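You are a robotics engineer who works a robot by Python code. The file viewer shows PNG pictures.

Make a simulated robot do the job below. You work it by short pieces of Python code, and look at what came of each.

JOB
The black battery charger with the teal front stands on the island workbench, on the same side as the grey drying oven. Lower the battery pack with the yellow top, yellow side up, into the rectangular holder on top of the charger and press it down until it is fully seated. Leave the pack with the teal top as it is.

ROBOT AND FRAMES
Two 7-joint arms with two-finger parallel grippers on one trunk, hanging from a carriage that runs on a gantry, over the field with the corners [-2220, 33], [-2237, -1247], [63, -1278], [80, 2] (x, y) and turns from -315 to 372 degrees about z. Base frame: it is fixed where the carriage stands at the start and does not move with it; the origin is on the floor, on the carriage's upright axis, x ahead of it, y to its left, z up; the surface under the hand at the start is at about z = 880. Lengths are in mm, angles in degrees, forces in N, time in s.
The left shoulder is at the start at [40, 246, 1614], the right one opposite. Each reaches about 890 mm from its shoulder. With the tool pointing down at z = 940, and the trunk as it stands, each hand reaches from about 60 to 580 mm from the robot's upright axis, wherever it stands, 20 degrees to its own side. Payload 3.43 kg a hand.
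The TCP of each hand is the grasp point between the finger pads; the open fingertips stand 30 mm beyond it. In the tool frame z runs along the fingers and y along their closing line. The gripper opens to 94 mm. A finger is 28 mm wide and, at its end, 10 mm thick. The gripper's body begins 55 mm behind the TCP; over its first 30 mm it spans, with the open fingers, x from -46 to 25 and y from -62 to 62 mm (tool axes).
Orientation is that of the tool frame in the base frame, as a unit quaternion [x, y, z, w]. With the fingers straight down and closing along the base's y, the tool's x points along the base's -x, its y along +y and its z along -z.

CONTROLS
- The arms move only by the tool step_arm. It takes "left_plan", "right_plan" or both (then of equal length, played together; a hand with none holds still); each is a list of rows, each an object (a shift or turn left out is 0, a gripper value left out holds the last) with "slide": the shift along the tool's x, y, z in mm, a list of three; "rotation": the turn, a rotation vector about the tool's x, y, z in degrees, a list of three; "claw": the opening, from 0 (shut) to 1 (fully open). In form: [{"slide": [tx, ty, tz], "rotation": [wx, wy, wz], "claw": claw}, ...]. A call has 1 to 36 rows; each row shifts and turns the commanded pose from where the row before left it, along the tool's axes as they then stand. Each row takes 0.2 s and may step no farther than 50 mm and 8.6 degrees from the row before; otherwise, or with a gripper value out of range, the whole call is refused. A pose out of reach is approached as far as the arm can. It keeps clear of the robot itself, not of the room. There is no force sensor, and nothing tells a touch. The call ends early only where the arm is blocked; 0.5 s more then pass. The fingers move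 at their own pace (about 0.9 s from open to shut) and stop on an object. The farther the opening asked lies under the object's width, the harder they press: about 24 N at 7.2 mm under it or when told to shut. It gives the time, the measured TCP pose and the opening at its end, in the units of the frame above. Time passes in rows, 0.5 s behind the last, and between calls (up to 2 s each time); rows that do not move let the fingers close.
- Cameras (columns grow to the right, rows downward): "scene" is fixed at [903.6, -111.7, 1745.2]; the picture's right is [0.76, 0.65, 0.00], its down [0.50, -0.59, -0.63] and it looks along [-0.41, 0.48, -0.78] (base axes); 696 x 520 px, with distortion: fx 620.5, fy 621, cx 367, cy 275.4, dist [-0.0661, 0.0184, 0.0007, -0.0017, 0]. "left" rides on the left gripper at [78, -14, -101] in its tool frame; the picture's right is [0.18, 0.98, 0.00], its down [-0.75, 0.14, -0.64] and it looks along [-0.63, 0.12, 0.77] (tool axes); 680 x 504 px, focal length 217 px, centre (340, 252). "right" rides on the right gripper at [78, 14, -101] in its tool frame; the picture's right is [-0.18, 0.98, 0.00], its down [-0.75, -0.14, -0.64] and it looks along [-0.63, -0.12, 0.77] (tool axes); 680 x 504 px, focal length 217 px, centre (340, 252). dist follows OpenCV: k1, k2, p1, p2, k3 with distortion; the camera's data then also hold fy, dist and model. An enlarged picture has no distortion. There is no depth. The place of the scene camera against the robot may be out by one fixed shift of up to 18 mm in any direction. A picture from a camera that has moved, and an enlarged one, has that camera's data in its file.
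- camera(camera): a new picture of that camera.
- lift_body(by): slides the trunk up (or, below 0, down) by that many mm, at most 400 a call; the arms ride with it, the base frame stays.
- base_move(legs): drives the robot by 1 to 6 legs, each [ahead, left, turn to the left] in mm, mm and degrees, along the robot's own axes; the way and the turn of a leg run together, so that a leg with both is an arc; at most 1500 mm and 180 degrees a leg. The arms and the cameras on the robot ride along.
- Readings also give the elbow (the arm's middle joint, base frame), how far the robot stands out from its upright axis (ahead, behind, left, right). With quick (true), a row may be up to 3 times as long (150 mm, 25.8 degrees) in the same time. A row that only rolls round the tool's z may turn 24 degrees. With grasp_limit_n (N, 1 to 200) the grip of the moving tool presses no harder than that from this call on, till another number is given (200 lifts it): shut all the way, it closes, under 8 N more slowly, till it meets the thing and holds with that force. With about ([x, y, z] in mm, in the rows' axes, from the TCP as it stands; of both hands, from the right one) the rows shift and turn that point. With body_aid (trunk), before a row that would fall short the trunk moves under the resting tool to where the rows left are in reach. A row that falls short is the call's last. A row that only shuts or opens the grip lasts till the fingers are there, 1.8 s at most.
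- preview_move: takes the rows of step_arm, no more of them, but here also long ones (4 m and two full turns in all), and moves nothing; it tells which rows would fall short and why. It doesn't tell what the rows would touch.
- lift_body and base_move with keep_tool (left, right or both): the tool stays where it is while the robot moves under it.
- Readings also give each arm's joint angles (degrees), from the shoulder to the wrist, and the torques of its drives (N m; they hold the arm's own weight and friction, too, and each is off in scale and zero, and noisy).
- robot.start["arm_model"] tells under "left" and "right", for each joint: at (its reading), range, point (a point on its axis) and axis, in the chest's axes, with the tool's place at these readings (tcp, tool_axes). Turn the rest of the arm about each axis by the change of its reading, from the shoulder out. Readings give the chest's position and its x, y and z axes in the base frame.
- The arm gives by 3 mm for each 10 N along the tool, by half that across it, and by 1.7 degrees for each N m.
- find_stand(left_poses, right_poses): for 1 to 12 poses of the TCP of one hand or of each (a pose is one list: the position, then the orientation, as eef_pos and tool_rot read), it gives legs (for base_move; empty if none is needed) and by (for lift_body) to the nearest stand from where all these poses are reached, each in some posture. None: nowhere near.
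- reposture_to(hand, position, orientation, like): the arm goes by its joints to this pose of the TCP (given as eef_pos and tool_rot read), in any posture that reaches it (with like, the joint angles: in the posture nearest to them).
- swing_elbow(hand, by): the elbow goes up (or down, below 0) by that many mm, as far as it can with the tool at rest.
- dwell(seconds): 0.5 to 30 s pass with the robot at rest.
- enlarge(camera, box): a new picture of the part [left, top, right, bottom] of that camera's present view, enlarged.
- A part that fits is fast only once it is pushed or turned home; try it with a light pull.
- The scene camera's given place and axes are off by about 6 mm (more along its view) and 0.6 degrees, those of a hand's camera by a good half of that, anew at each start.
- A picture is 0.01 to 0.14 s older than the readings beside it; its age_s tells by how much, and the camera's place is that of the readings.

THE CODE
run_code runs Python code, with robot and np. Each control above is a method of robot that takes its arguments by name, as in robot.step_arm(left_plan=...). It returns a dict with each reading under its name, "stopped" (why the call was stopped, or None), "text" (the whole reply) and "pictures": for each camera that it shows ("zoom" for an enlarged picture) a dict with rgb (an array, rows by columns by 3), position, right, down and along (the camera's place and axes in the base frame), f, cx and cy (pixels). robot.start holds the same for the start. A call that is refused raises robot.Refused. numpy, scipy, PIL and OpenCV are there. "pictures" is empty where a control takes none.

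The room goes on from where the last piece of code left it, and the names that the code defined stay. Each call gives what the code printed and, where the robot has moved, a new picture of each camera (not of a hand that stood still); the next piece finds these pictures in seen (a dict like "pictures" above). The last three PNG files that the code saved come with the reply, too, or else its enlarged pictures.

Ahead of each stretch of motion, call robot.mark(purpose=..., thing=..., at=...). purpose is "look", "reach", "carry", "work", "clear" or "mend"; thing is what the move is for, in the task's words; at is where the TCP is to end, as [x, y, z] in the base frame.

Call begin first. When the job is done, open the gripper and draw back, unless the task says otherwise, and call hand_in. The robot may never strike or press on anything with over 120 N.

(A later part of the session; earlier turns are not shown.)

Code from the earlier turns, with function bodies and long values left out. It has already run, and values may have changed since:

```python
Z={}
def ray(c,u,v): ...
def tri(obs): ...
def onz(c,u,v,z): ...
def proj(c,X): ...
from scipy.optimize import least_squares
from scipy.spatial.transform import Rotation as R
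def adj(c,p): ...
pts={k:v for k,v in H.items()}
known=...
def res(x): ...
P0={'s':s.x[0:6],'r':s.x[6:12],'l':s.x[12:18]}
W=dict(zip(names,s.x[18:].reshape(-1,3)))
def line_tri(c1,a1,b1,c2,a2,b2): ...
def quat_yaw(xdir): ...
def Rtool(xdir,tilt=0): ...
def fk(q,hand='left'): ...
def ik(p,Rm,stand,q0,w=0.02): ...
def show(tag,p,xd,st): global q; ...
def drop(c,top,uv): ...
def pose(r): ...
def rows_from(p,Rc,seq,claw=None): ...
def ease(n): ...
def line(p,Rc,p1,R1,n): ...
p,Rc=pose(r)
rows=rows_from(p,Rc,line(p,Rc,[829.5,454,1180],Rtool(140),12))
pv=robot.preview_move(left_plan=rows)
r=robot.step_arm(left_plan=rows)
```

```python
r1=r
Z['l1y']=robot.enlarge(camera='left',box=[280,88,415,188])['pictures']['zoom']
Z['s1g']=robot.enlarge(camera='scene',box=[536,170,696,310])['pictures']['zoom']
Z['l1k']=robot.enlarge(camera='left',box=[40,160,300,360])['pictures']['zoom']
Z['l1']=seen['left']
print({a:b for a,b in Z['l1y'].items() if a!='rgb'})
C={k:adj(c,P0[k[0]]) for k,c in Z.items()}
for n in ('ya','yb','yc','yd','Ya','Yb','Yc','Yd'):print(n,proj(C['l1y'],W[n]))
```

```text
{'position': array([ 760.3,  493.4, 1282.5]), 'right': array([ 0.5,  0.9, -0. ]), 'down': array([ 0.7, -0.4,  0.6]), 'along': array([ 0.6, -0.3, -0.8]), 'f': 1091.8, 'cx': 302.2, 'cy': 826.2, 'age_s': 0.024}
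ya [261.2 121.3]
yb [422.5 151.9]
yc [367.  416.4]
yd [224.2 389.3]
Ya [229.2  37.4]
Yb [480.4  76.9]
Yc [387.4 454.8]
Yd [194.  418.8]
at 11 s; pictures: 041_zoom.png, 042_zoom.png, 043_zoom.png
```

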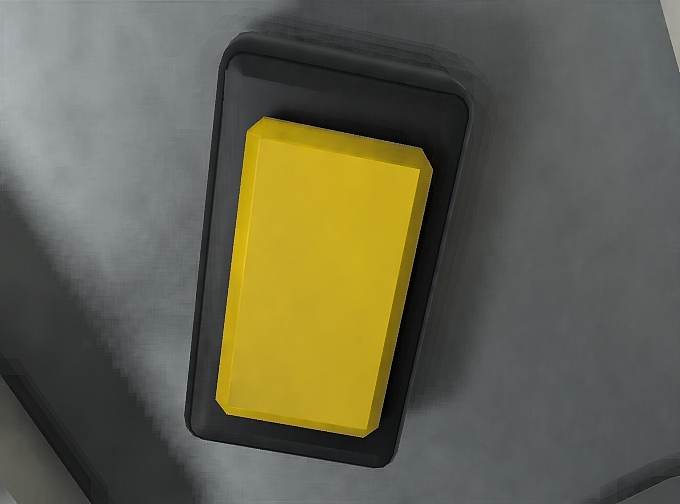

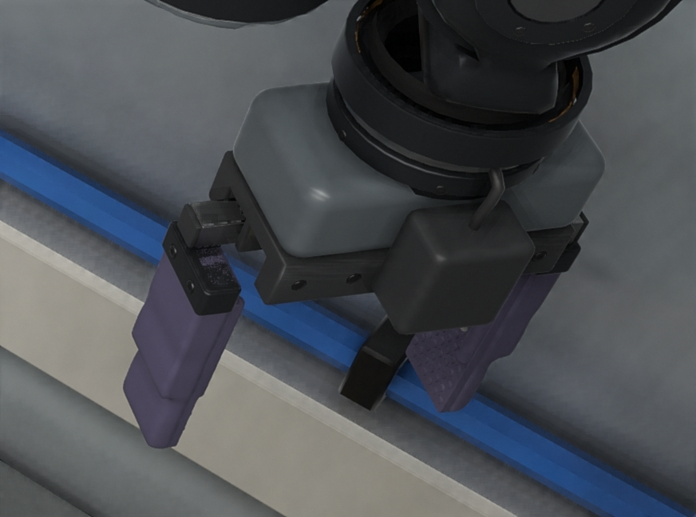

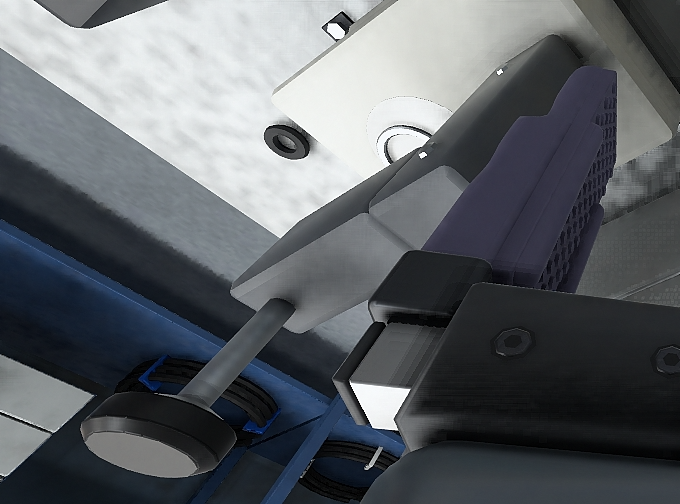

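```python
def adjc(c,p):
    # error expressed in the camera's own frame
    B=np.stack([c['right'],c['down'],c['along']],1)
    U,_,Vt=np.linalg.svd(B);B=U@Vt
    B2=B@R.from_rotvec(np.radians(p[3:6])).as_matrix();o=dict(c)
    o['position']=c['position']+B@p[:3];o['right'],o['down'],o['along']=B2.T
    return o
for n,uv in dict(ya=(260,136),yb=(419,168),yc=(362,436),yd=(229,413)).items(): pts[n].append(('l1y',*uv))
pts['tb']=[('st',361,116),('lt',419,249)]
pts['td']=[('st',347,297),('rt',303,409)]
pts['knob']=[('sm',176,275),('l1k',155,448)]
def tool2w(rr,v): p,Rc=pose(rr);return p+Rc.apply(v)
known2=known+[('s1g',137,432,tool2w(r1,[14,-57,30])),('s1g',155,449,tool2w(r1,[-14,-57,30]))][:0]+[('s1g',444,413,tool2w(r1,[-14,47,30])),('s1g',152,449,tool2w(r1,[-14,-57,30])),('s1g',177,445,tool2w(r1,[-14,-47,30]))]
def BA(pts,known,extra=None):
    names=list(pts);X0=np.array([tri([(Z[a],u,v) for a,u,v in pts[n]])[0] for n in names])
    used={a for n in names for a,_,_ in pts[n]}|{k[0] for k in known}
    def res(x):
        P={'s':x[0:6],'r':x[6:12],'l':x[12:18]};X=x[18:].reshape(-1,3);r=[]
        C={k:adjc(Z[k],P[k[0]]) for k in used}
        for n,Xi in zip(names,X):
            for a,u,v in pts[n]: r+=list((proj(C[a],Xi)-[u,v])/2.5)
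        for a,u,v,Xi in known: r+=list((proj(C[a],Xi)-[u,v])/6)
        r+=list(P['s']/[10,10,10,.5,.5,.5])+list(P['r']/[2.5,2.5,2.5,.3,.3,.3])+list(P['l']/[2.5,2.5,2.5,.3,.3,.3])
        return np.array(r)
    s=least_squares(res,np.r_[np.zeros(18),X0.ravel()],loss='soft_l1')
    np.set_printoptions(precision=2,suppress=True)
    print(s.x[:18].reshape(3,6),s.cost)
    P={'s':s.x[0:6],'r':s.x[6:12],'l':s.x[12:18]};W=dict(zip(names,s.x[18:].reshape(-1,3)))
    for n in names: print(n,W[n],[ (a,np.round(proj(adjc(Z[a],P[a[0]]),W[n])-[u,v],0).tolist()) for a,u,v in pts[n]])
    print([np.round(proj(adjc(Z[a],P[a[0]]),Xi)-[u,v],0).tolist() for a,u,v,Xi in known])
    return P,W
P1,W=BA(pts,known2)
yc=np.mean([W[n] for n in('ya','yb','yc','yd')],0);d=W['ya']+W['yb']-W['yc']-W['yd'];print(yc,np.degrees(np.arctan2(d[1],d[0])))
c=adjc(Z['l1y'],P1['l'])
for z in(917,921):
  print([Rtool(140).inv().apply(onz(c,u,v,z)-yc).round(1).tolist() for u,v in[(219,80),(186,410),(472,120),(397,450),(250,52),(450,88),(205,440),(375,468)]])
```

```text
[[ 10.8   -1.95 -12.03  -0.12   0.14  -0.28]
 [ -0.93   0.97   4.2   -0.21  -0.1   -0.1 ]
 [ -2.72  -2.06  -1.41   0.04  -0.51   0.02]] 25.27585285702801
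A [483.08 140.1  988.83] [('sh', [0.0, 1.0]), ('rh', [2.0, 2.0]), ('lh', [-0.0, -2.0])]
B [485.27 271.8  989.75] [('sh', [-1.0, -0.0]), ('lh', [0.0, 0.0])]
C [577.65 270.37 991.66] [('sh', [-0.0, -2.0]), ('rh', [-3.0, -1.0]), ('lh', [1.0, 3.0])]
D [575.82 138.09 989.63] [('sh', [-2.0, -0.0]), ('rh', [-0.0, 0.0]), ('lh', [1.0, 1.0])]
ta [600.2  420.72 936.49] [('st', [-5.0, -0.0]), ('rt', [0.0, 3.0]), ('lt', [2.0, -1.0])]
tb [600.26 489.92 937.22] [('st', [-1.0, 1.0]), ('lt', [1.0, 1.0])]
tc [643.68 489.25 938.35] [('st', [2.0, 1.0]), ('lt', [-1.0, 1.0]), ('rt', [0.0, -3.0])]
td [646.24 417.85 936.44] [('st', [-0.0, 12.0]), ('rt', [2.0, -0.0])]
ya [788.52 457.54 937.24] [('sy', [0.0, -4.0]), ('ry', [-1.0, -1.0]), ('l1y', [0.0, 1.0])]
yb [816.48 491.45 937.65] [('sy', [-0.0, -1.0]), ('ry', [-1.0, -1.0]), ('l1y', [0.0, 1.0])]
yc [872.29 444.05 939.48] [('sy', [-0.0, -0.0]), ('ry', [-1.0, 3.0]), ('l1y', [0.0, -2.0])]
yd [843.85 411.82 938.88] [('sy', [4.0, -1.0]), ('ry', [-2.0, 2.0]), ('l1y', [-2.0, -7.0])]
Ya [769.36 458.37 925.35] [('sy', [-0.0, 1.0]), ('ry', [1.0, -0.0])]
Yb [811.47 512.83 920.34] [('sy', [-0.0, 2.0]), ('ry', [1.0, -0.0])]
Yc [891.64 443.12 923.55] [('sy', [-0.0, 1.0]), ('ry', [1.0, 0.0])]
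Yd [849.65 393.81 922.98] [('sy', [0.0, -0.0]), ('ry', [-0.0, -0.0])]
Yd0 [850.43 393.37 880.66] [('sy', [0.0, -1.0]), ('ry', [-1.0, -0.0])]
Ta [587.22 401.72 924.82] [('st', [3.0, -1.0]), ('rt', [-0.0, -1.0]), ('lt', [-2.0, -1.0])]
Td [653.42 401.42 924.81] [('st', [-0.0, -0.0]), ('rt', [-1.0, -1.0]), ('lt', [0.0, 2.0])]
Tc [654.53 505.66 923.36] [('st', [1.0, -1.0]), ('lt', [-1.0, -1.0])]
colA [ 795.15  318.11 1095.08] [('sm', [-0.0, 1.0]), ('rm', [0.0, -0.0])]
wb [736.2  339.45 943.32] [('sm', [-0.0, 1.0]), ('rm', [0.0, 0.0])]
knob [ 810.75  182.47 1173.53] [('sm', [1.0, 0.0]), ('l1k', [-1.0, -0.0])]
[[1.0, -0.0], [1.0, 2.0], [3.0, -3.0], [-1.0, -0.0], [-2.0, 0.0], [0.0, -1.0], [4.0, 1.0], [1.0, -0.0], [-1.0, 1.0], [0.0, -2.0], [-7.0, -1.0], [-2.0, 0.0], [1.0, 1.0]]
[830.29 451.21 938.31] 140.041054055258
[[44.7, -35.6, 21.3], [-47.0, -35.0, 21.3], [47.9, 36.0, 21.3], [-47.7, 36.6, 21.3], [52.5, -28.1, 21.3], [54.1, 27.9, 21.3], [-55.8, -27.6, 21.3], [-55.1, 30.7, 21.3]]
[[45.1, -35.4, 17.3], [-45.6, -34.8, 17.3], [48.3, 35.4, 17.3], [-46.3, 36.1, 17.3], [52.8, -27.9, 17.3], [54.4, 27.4, 17.3], [-54.3, -27.5, 17.3], [-53.6, 30.2, 17.3]]
at 11 s; pictures: none, as the robot has not moved
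```

```python
Z['l1c']=robot.enlarge(camera='left',box=[390,60,530,170])['pictures']['zoom']
C={k:adjc(c,P1[k[0]]) for k,c in Z.items()}
print('duct top',line_tri(C['s1g'],(0,222),(510,513),C['l1'],(412,0),(464,210)))
print('pipe',line_tri(C['s1g'],(0,152),(650,513),C['l1'],(443,0),(486,260)))
print('clip',tri([(C['s1g'],358,400),(C['l1'],446,128)]))
```

```text
duct top [array([ 600.  ,  552.71, 1053.11]), array([ 900.  ,  557.03, 1043.57])]
pipe [array([ 600.  ,  567.99, 1074.08]), array([ 900.  ,  561.51, 1076.04])]
clip (array([ 836.6 ,  553.75, 1061.11]), [0.0, 0.0])
at 11 s; pictures: 044_zoom.png
```

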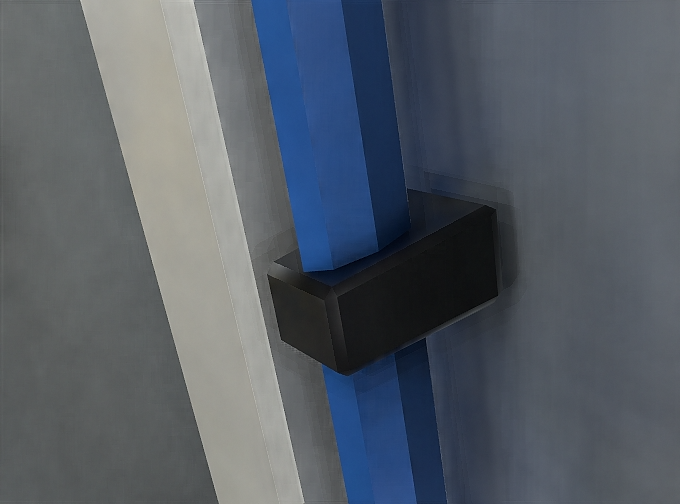

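```python
robot.mark(purpose='reach',thing='battery pack with the yellow top',at=[830,452,928])
r=robot.lift_body(by=-225);r2=r;print(r['text'])
```

```text
t: 13.9
left_eef_pos: [829.1, 455.0, 954.9]
left_tool_rot: [0.344, 0.939, 0.0, -0.002]
left_grip_width: 94.0
left_joint angles: [23.9, 43.8, 57.2, 39.1, 2.2, -88.0, -69.5]
left_joint torques: [8.96, 22.14, 0.08, 9.56, 0.06, 0.16, -0.01]
left_elbow: [512.4, 288.0, 1187.7]
right_eef_pos: [521.4, -361.4, 997.7]
right_tool_rot: [0.341, 0.94, 0.0, 0.001]
right_grip_width: 94.0
right_joint angles: [34.8, -15.0, -22.5, 64.9, 6.1, -102.5, 20.8]
right_joint torques: [14.44, -10.65, -0.33, 6.67, -0.06, 0.15, 0.06]
right_elbow: [175.7, -273.7, 1142.3]
trunk travel left (down, up): [-542.0, 239.0]
robot x, y, heading: [78.3, -2.2, -39.9]
stands out: [622.0, 94.0, 894.0, 316.0]
chest position: [78.8, -1.3, 1388.6]
chest axes: [[0.7677, -0.6408, 0.0], [0.6408, 0.7677, 0.0], [0.0, 0.0, 1.0]]
at 14 s; pictures: scene, right, left
```

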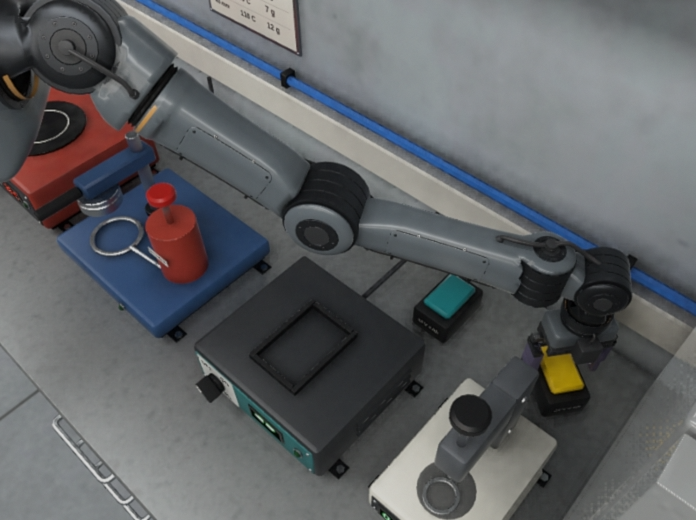

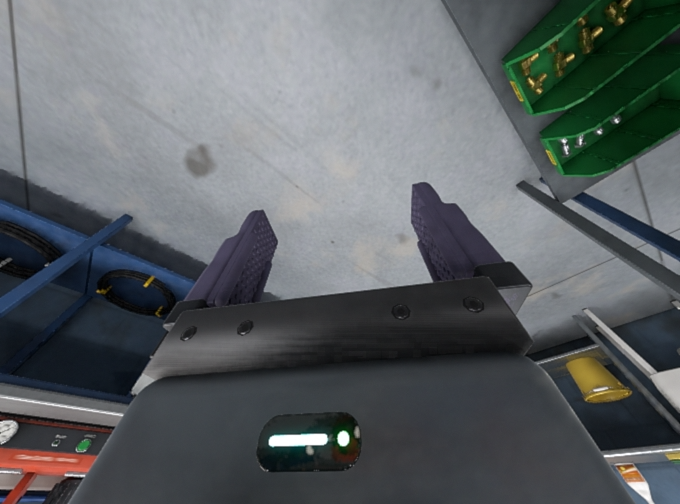

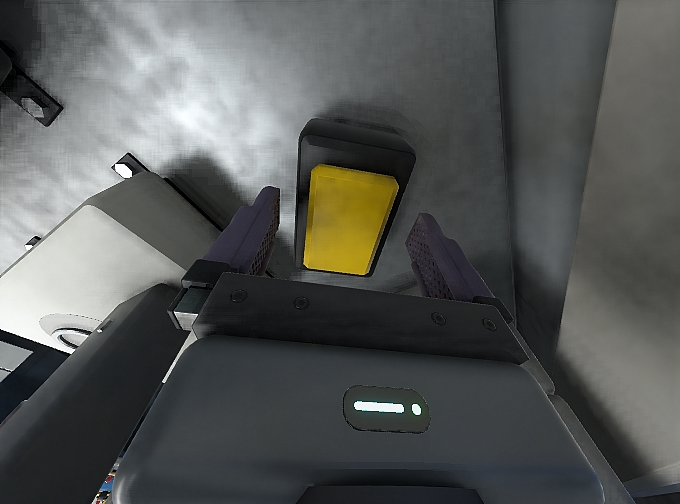

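```python
Z['l2y']=robot.enlarge(camera='left',box=[225,105,475,290])['pictures']['zoom']
Z['s2y']=robot.enlarge(camera='scene',box=[495,310,635,420])['pictures']['zoom']
C={k:adjc(c,P1[k[0]]) for k,c in Z.items()}
for n in ('ya','yb','yc','yd','Ya','Yb','Yc','Yd'):print(n,proj(C['l2y'],W[n]))
for v in ([14,-47,30],[14,47,30]):print(proj(C['l2y'],tool2w(r2,v)))
```

```text
ya [240.98 189.35]
yb [448.7  225.04]
yc [366.68 468.35]
yd [217.14 444.74]
Ya [196.36  83.3 ]
Yb [519.11 126.23]
Yc [387.64 469.66]
Yd [188.01 441.45]
[141.75 230.09]
[519.06 294.14]
at 14 s; pictures: 047_zoom.png, 048_zoom.png
```

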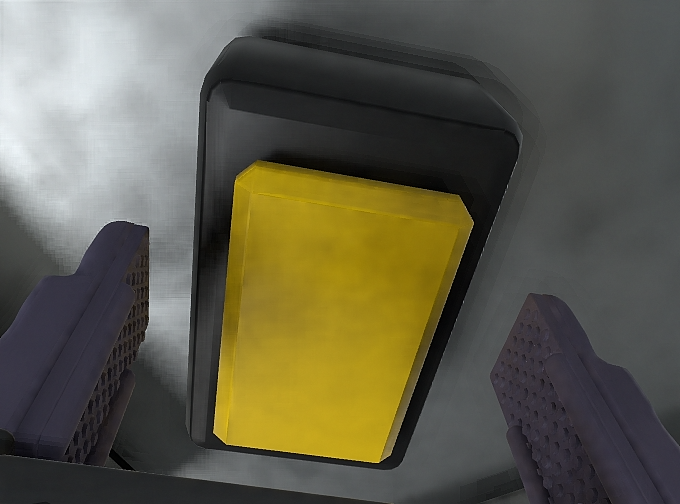

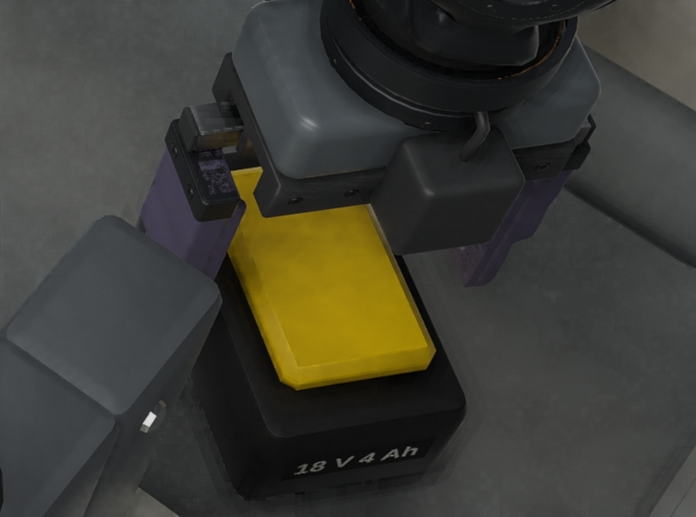

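```python
for n,uv in dict(ya=(250,194),yb=(455,226),yc=(380,462),yd=(227,445)).items(): pts[n].append(('l2y',*uv))
pts.pop('td')
known3=known2+[('l2y',149,225,tool2w(r2,[14,-47,30])),('l2y',531,292,tool2w(r2,[14,47,30]))]*2
P1,W=BA(pts,known3)
yc=np.mean([W[n] for n in('ya','yb','yc','yd')],0);d=W['ya']+W['yb']-W['yc']-W['yd'];print(yc,np.degrees(np.arctan2(d[1],d[0])))
p,Rc=pose(r2);print('in tool',Rc.inv().apply(yc-p))
```

```text
[[  9.32  -1.54 -11.42  -0.1    0.24  -0.29]
 [ -0.79   0.52   4.44  -0.27  -0.1   -0.03]
 [ -6.16  -1.36  -1.71   0.    -0.12   0.26]] 25.94904282912716
A [483.36 140.58 988.28] [('sh', [1.0, 1.0]), ('rh', [2.0, 1.0]), ('lh', [-1.0, -3.0])]
B [485.69 271.64 990.18] [('sh', [-1.0, -0.0]), ('lh', [0.0, 0.0])]
C [577.94 270.24 991.97] [('sh', [-1.0, -2.0]), ('rh', [-3.0, -1.0]), ('lh', [1.0, 4.0])]
D [576.01 138.52 989.02] [('sh', [-1.0, -0.0]), ('rh', [-0.0, -0.0]), ('lh', [1.0, 1.0])]
ta [600.68 420.35 937.09] [('st', [-6.0, 0.0]), ('rt', [1.0, 3.0]), ('lt', [2.0, -1.0])]
tb [600.88 489.52 938.08] [('st', [-1.0, 1.0]), ('lt', [1.0, 1.0])]
tc [644.27 488.83 939.03] [('st', [2.0, 1.0]), ('lt', [-2.0, 1.0]), ('rt', [0.0, -2.0])]
ya [788.93 456.61 938.59] [('sy', [0.0, -4.0]), ('ry', [-1.0, 0.0]), ('l1y', [0.0, 3.0]), ('l2y', [-0.0, -1.0])]
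yb [816.55 490.44 938.74] [('sy', [-1.0, -1.0]), ('ry', [-1.0, -0.0]), ('l1y', [-0.0, 1.0]), ('l2y', [1.0, 0.0])]
yc [872.62 444.59 938.82] [('sy', [0.0, 0.0]), ('ry', [-0.0, 1.0]), ('l1y', [4.0, -5.0]), ('l2y', [-3.0, 2.0])]
yd [844.23 411.57 939.48] [('sy', [5.0, -0.0]), ('ry', [-1.0, 2.0]), ('l1y', [-0.0, -8.0]), ('l2y', [-1.0, -0.0])]
Ya [769.7  457.98 926.  ] [('sy', [-0.0, 1.0]), ('ry', [1.0, -0.0])]
Yb [811.84 512.36 921.05] [('sy', [-0.0, 2.0]), ('ry', [1.0, -0.0])]
Yc [891.82 442.66 924.31] [('sy', [-0.0, 1.0]), ('ry', [1.0, 0.0])]
Yd [849.82 393.43 923.67] [('sy', [-0.0, 0.0]), ('ry', [0.0, 0.0])]
Yd0 [850.65 393.03 881.42] [('sy', [0.0, -0.0]), ('ry', [-0.0, -0.0])]
Ta [587.72 401.47 925.36] [('st', [3.0, -1.0]), ('rt', [-0.0, -1.0]), ('lt', [-2.0, -1.0])]
Td [653.85 401.22 925.29] [('st', [-0.0, 0.0]), ('rt', [-1.0, -1.0]), ('lt', [0.0, 2.0])]
Tc [655.09 505.35 924.23] [('st', [1.0, -1.0]), ('lt', [-1.0, -1.0])]
colA [ 795.13  317.72 1095.43] [('sm', [-0.0, 1.0]), ('rm', [0.0, 0.0])]
wb [736.43 339.21 943.86] [('sm', [-0.0, 1.0]), ('rm', [1.0, 0.0])]
knob [ 810.03  182.21 1173.25] [('sm', [0.0, 0.0]), ('l1k', [-0.0, -0.0])]
[[0.0, -1.0], [1.0, 1.0], [2.0, -3.0], [-2.0, -1.0], [-2.0, -0.0], [-1.0, -2.0], [4.0, 1.0], [1.0, -0.0], [-1.0, 0.0], [1.0, -3.0], [-7.0, -1.0], [-2.0, 0.0], [1.0, 0.0], [3.0, 2.0], [-4.0, -1.0], [3.0, 2.0], [-4.0, -1.0]]
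[830.58 450.8  938.91] 140.78291803356166
in tool [-3.9  -2.23 15.98]
at 14 s; pictures: none, as the robot has not moved
```

```python
p,Rc=pose(r2)
seq=line(p,Rc,[830.5,451.2,929],Rtool(140.4),4)
rows=rows_from(p,Rc,seq,claw=[1,1,.95,.9])+[{'claw':0}]
pv=robot.preview_move(left_plan=rows);print(pv['text'])
if 'every row' in pv['text']:
    r=robot.step_arm(left_plan=rows);r3=r;print(r['text'])
    Z['l3y']=robot.enlarge(camera='left',box=[215,120,485,320])['pictures']['zoom']
    Z['s3y']=robot.enlarge(camera='scene',box=[495,310,635,420])['pictures']['zoom']
```

```text
every row is in reach
t: 16.2
left_eef_pos: [832.0, 451.1, 930.5]
left_tool_rot: [0.335, 0.942, -0.001, 0.002]
left_grip_width: 76.4
left_joint angles: [25.2, 44.5, 56.6, 33.2, 2.2, -82.9, -68.4]
left_joint torques: [7.96, 19.67, 0.47, 9.59, 0.04, 0.03, -0.06]
left_elbow: [517.3, 286.6, 1191.7]
right_eef_pos: [521.7, -361.2, 997.8]
right_tool_rot: [0.341, 0.94, 0.0, 0.001]
right_grip_width: 94.0
right_joint angles: [34.8, -15.0, -22.5, 64.9, 6.1, -102.5, 20.8]
right_joint torques: [14.52, -11.0, 0.14, 7.34, 0.13, -0.06, 0.08]
right_elbow: [175.7, -273.7, 1142.3]
left joints allow a turn about the tool's z of: [140.0, -270.0]
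trunk travel left (down, up): [-542.0, 239.0]
robot x, y, heading: [78.3, -2.1, -39.9]
stands out: [623.0, 94.0, 883.0, 316.0]
chest position: [79.0, -1.1, 1388.5]
chest axes: [[0.7677, -0.6408, 0.0], [0.6408, 0.7677, 0.0002], [-0.0002, -0.0002, 1.0]]
at 16 s; pictures: scene, left, 051_zoom.png, 052_zoom.png
```

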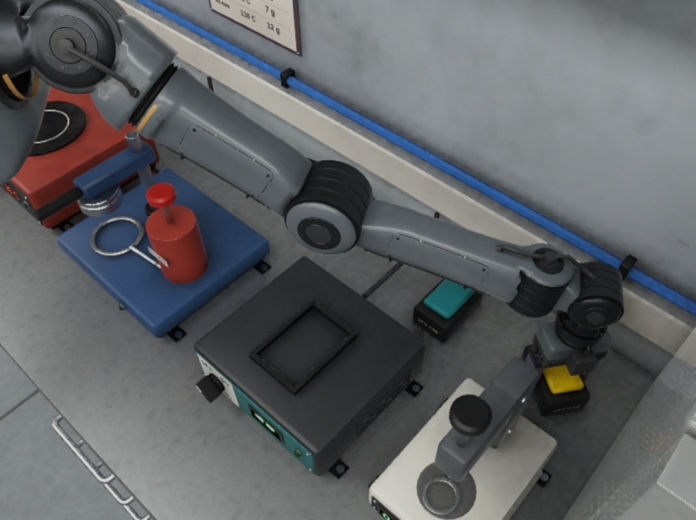

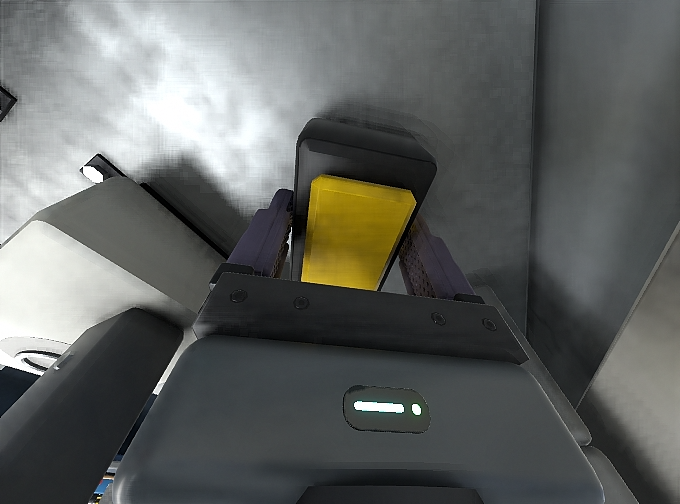

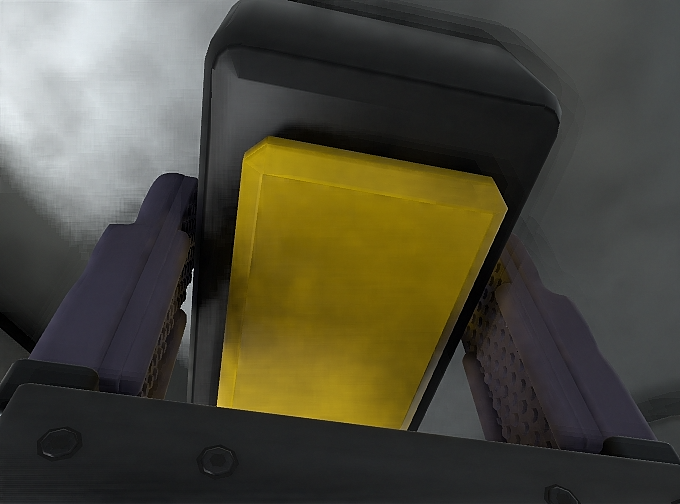

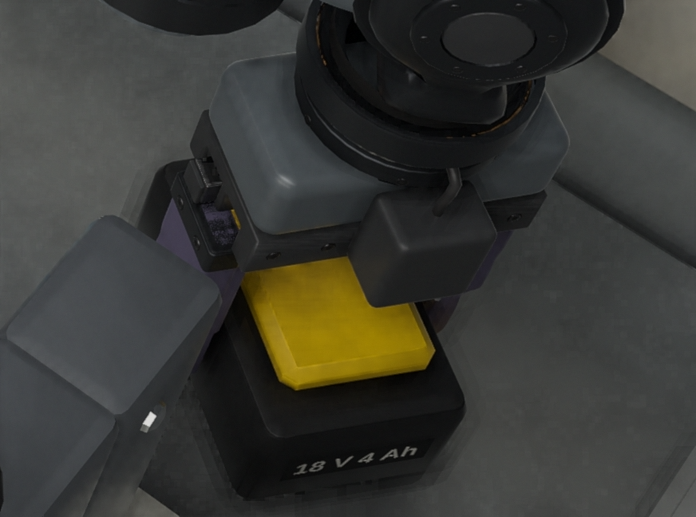

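```python
rr=robot.camera(camera='left');print(rr['text'])
Z['sp']=robot.enlarge(camera='scene',box=[30,110,300,345])['pictures']['zoom']
q=np.array(r3['left_joint angles'])
for cz in (1528,):
    q=np.array(r3['left_joint angles'])
    for t in np.linspace(0,1,7):
        P=(1-t)**2*np.array([832,451,1070])+2*t*(1-t)*np.array([640,440,1070])+t*t*np.array([530,205,1055])
        show('carry',P,140.7-51.7*t,(78.3,-2,-40,cz))
    show('ins',[530,205,1020],89,(78.3,-2,-40,cz))
    show('clr',[530,205,1110],89,(78.3,-2,-40,cz))
```

```text
taken
carry [ 832.  451. 1070.] [ 25.  45.  57.  33.   2. -83. -68.] 0.0 [ 517.  288. 1335.]
carry [ 770.  441. 1070.] [ 13.  31.  66.  61.  -2. -94. -75.] 0.0 [ 453.  265. 1263.]
carry [ 713.  419. 1068.] [   8.   20.   70.   78.   -6. -100.  -82.] 0.0 [ 402.  237. 1225.]
carry [ 660.  384. 1066.] [   6.   10.   73.   93.  -10. -104.  -88.] 0.0 [ 354.  200. 1201.]
carry [ 612.  337. 1063.] [   3.   -1.   72.  105.  -14. -105.  -93.] 0.0 [ 305.  159. 1190.]
carry [ 569.  277. 1060.] [  -0.  -12.   68.  115.  -17. -105.  -95.] 0.0 [ 250.  122. 1190.]
carry [ 530.  205. 1055.] [  -7.  -21.   59.  123.  -22. -102.  -90.] 0.0 [ 189.  103. 1202.]
ins [ 530  205 1020] [ -9. -19.  57. 117. -22. -97. -88.] 0.0 [ 183.  117. 1201.]
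clr [ 530  205 1110] [  -4.  -20.   59.  130.  -19. -112.  -94.] 0.0 [ 203.   94. 1201.]
at 16 s; pictures: 055_zoom.png
```

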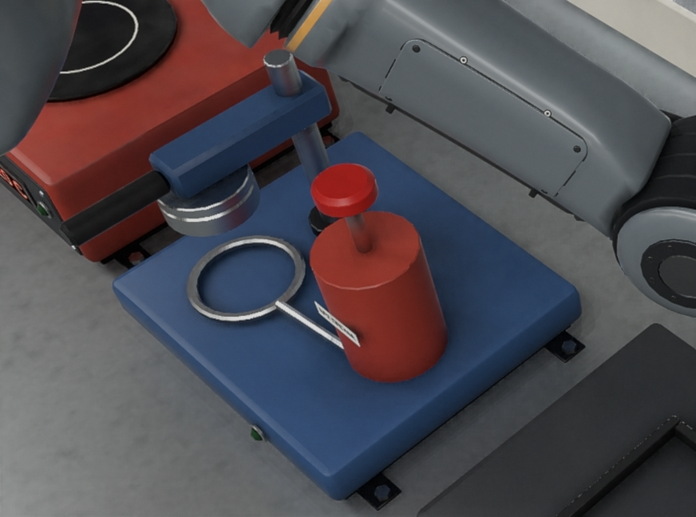

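```python
c=adjc(Z['sp'],P1['s'])
def height(base_uv,zb,top_uv):
    b=onz(c,*base_uv,zb);hs=np.arange(0,400,1.);e=[np.linalg.norm(proj(c,b+[0,0,h])-top_uv) for h in hs];return b+[0,0,hs[np.argmin(e)]],min(e)
print('plate',height((340,499),882,(331,480)))
print('cyl',height((395,340),912,(343,186)))
print('pole',height((325,222),912,(278,58)))
print(rr.keys())
```

```text
plate (array([285.04,  98.77, 908.  ]), np.float64(0.2602912858309812))
cyl (array([ 215.62,  217.13, 1084.  ]), np.float64(1.6921482474498353))
pole (array([  62.07,  263.53, 1087.  ]), np.float64(13.252897772810536))
dict_keys(['stopped', 'text', 'taken', 'pictures'])
at 16 s; pictures: none, as the robot has not moved
```

```python
robot.mark(purpose='carry',thing='battery pack with the yellow top',at=[530,205,1030])
r=robot.lift_body(by=150);r4=r;print(r['text'])
Z['l4y']=robot.enlarge(camera='left',box=[215,100,485,300])['pictures']['zoom']
Z['s4y']=robot.enlarge(camera='scene',box=[520,260,696,420])['pictures']['zoom']
```

```text
t: 18.6
left_eef_pos: [830.6, 449.6, 1077.2]
left_tool_rot: [0.335, 0.942, 0.001, 0.001]
left_grip_width: 76.4
left_joint angles: [25.1, 44.3, 56.6, 33.7, 2.2, -83.2, -68.4]
left_joint torques: [9.96, 24.67, 0.47, 11.95, 0.13, 0.04, 0.01]
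left_elbow: [514.5, 287.1, 1340.8]
right_eef_pos: [523.6, -362.0, 1147.6]
right_tool_rot: [0.341, 0.94, -0.001, 0.0]
right_grip_width: 94.0
right_joint angles: [34.8, -15.2, -21.0, 65.3, 0.7, -102.9, 25.0]
right_joint torques: [16.11, -11.46, 0.59, 7.3, 0.13, -0.13, 0.1]
right_elbow: [174.3, -272.6, 1289.8]
trunk travel left (down, up): [-692.0, 89.0]
robot x, y, heading: [78.3, -2.2, -39.9]
stands out: [624.0, 94.0, 882.0, 317.0]
chest position: [78.3, -2.1, 1535.6]
chest axes: [[0.7677, -0.6408, -0.0002], [0.6408, 0.7677, -0.0005], [0.0005, 0.0003, 1.0]]
at 19 s; pictures: scene, right, left, 057_zoom.png, 058_zoom.png
```

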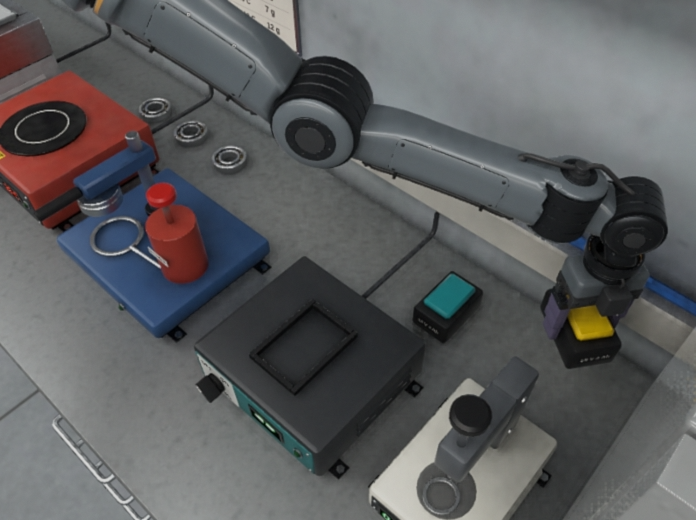

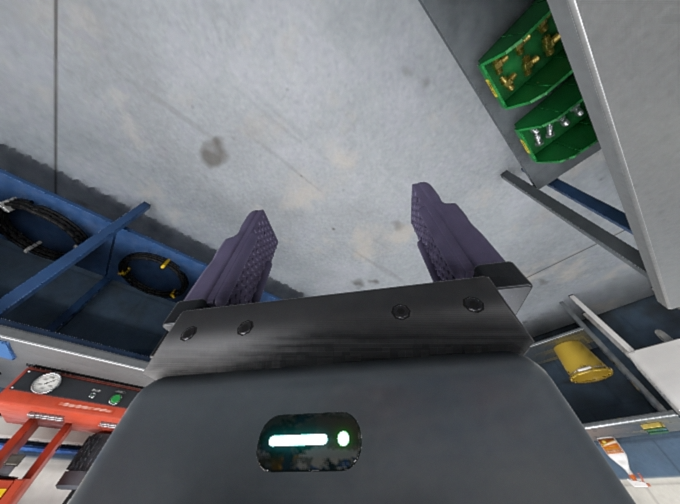

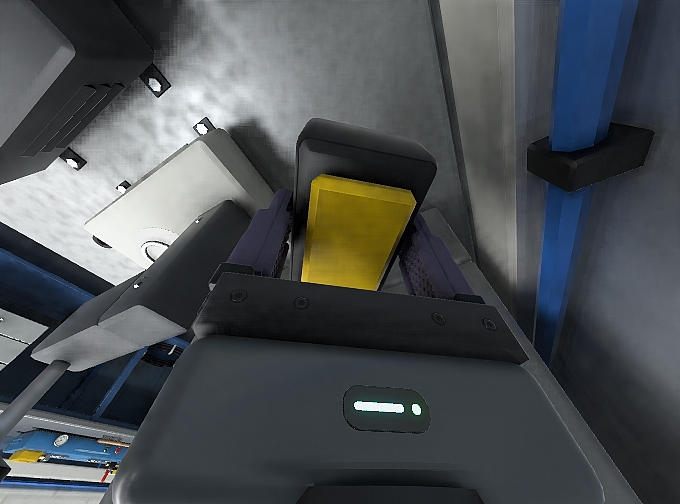

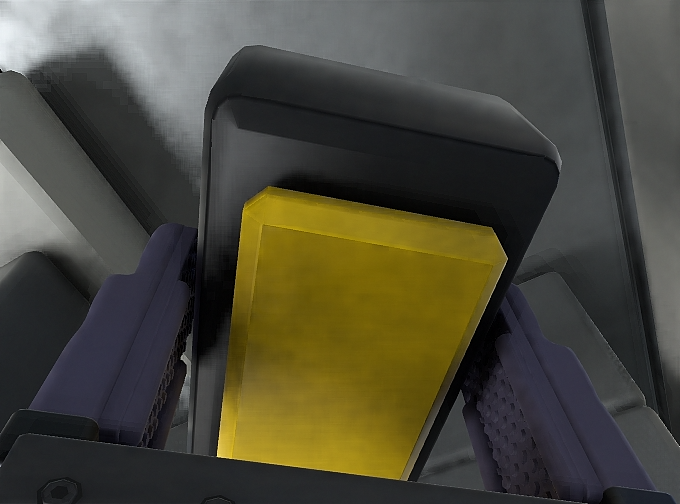

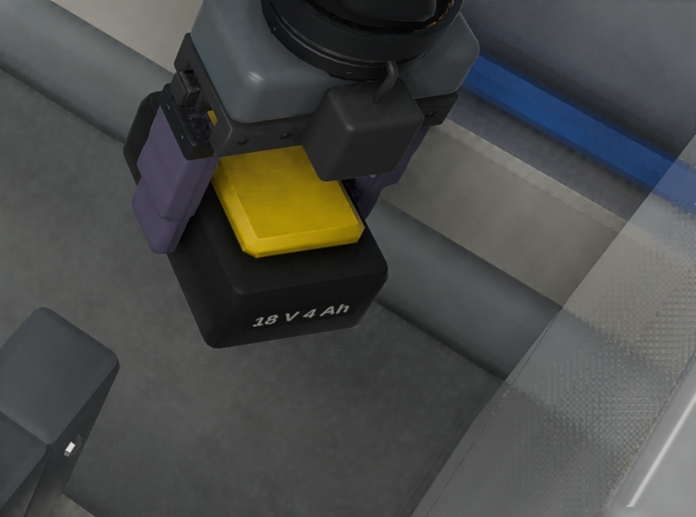

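```python
p,Rc=pose(r4)
R1=Rtool(89.1);rv=(Rc.inv()*R1).as_rotvec()
Pm=np.array([640,430,1085.]);P1e=np.array([530.5,205.5,1058])
seq=[((1-t)**2*p+2*t*(1-t)*Pm+t*t*P1e,Rc*R.from_rotvec(rv*t)) for t in ease(15)]
rows=rows_from(p,Rc,seq)
print(max(np.linalg.norm(a['slide']) for a in rows))
pv=robot.preview_move(left_plan=rows+[{'slide':[0,0,45]}]);print(pv['text'])
if 'every row' in pv['text']:
    r=robot.step_arm(left_plan=rows);r5=r;print(r['text'])
    Z['l5y']=robot.enlarge(camera='left',box=[215,50,515,272])['pictures']['zoom']
    Z['s5y']=robot.enlarge(camera='scene',box=[220,270,390,410])['pictures']['zoom']
```

```text
38.36482506118437
every row is in reach
t: 23.0
left_eef_pos: [528.8, 209.6, 1060.1]
left_tool_rot: [0.715, 0.699, 0.001, 0.002]
left_grip_width: 76.3
left_joint angles: [-19.8, -9.1, 36.7, 121.9, 25.6, -101.5, -113.9]
left_joint torques: [2.67, 5.29, 1.59, 11.9, 0.1, 0.03, -0.05]
left_elbow: [174.6, 189.8, 1210.6]
right_eef_pos: [523.5, -362.0, 1147.6]
right_tool_rot: [0.341, 0.94, 0.0, 0.001]
right_grip_width: 94.0
right_joint angles: [34.6, -15.2, -21.0, 65.2, 0.7, -102.6, 25.0]
right_joint torques: [15.73, -10.68, -0.2, 7.86, 0.1, -0.05, 0.07]
right_elbow: [174.4, -270.9, 1286.7]
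left joints allow a turn about the tool's z of: [40.0, -90.0]
trunk travel left (down, up): [-692.0, 89.0]
robot x, y, heading: [78.3, -2.1, -39.9]
stands out: [623.0, 126.0, 525.0, 317.0]
chest position: [78.0, -0.9, 1538.4]
chest axes: [[0.7677, -0.6408, -0.0002], [0.6408, 0.7677, -0.0002], [0.0003, 0.0001, 1.0]]
at 23 s; pictures: scene, left, 062_zoom.png, 063_zoom.png
```

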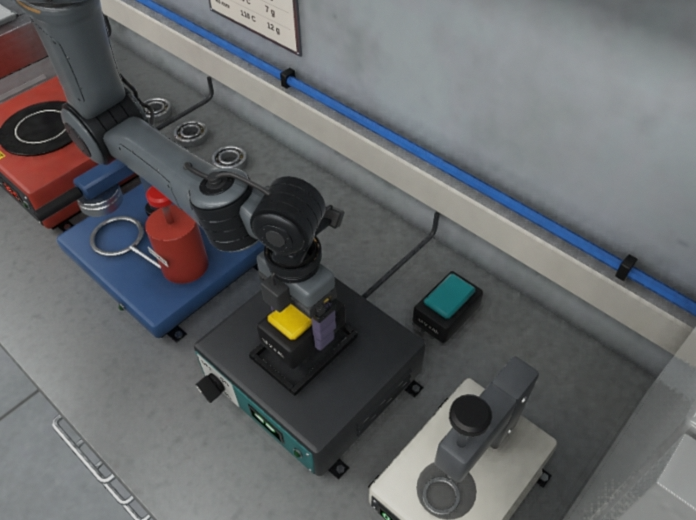

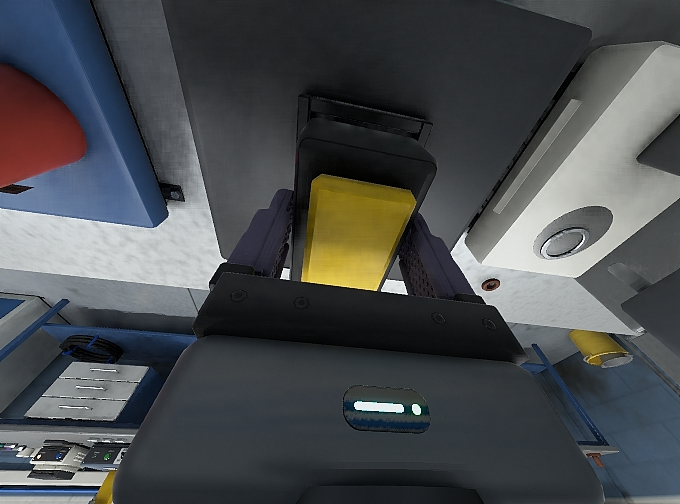

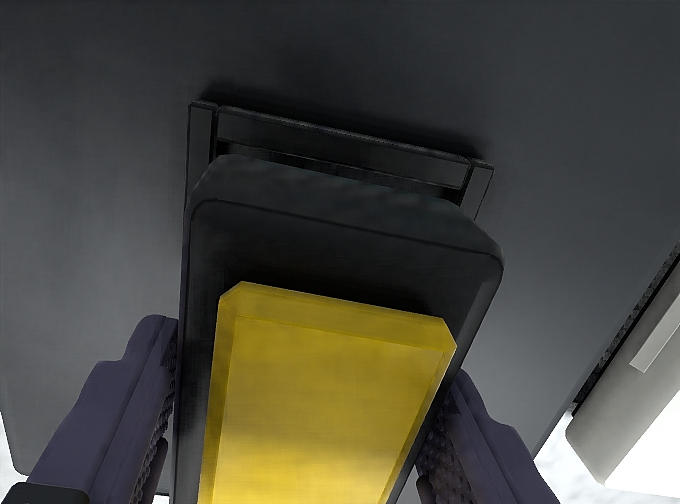

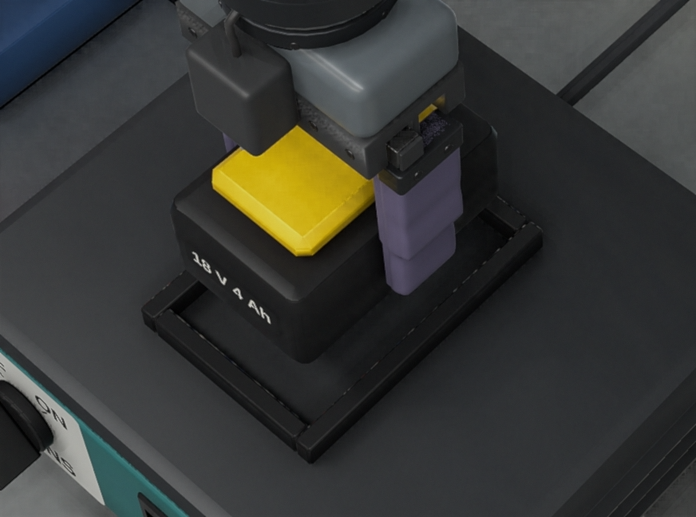

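```python
from PIL import Image,ImageDraw
def boost(c,g=0.55,gain=1.5,s=1):
    im=np.clip((c['rgb']/255.)**g*gain*255-30,0,255).astype(np.uint8);im=Image.fromarray(im)
    return im.resize((im.width*s,im.height*s),Image.BICUBIC) if s>1 else im
Z['l5a']=robot.enlarge(camera='left',box=[285,78,450,200])['pictures']['zoom']
Z['s5a']=robot.enlarge(camera='scene',box=[242,305,366,398])['pictures']['zoom']
boost(Z['l5a'],s=2).save('a.png');boost(Z['s5a'],s=2).save('b.png')
```

```text
at 23 s; pictures: a.png, b.png
```

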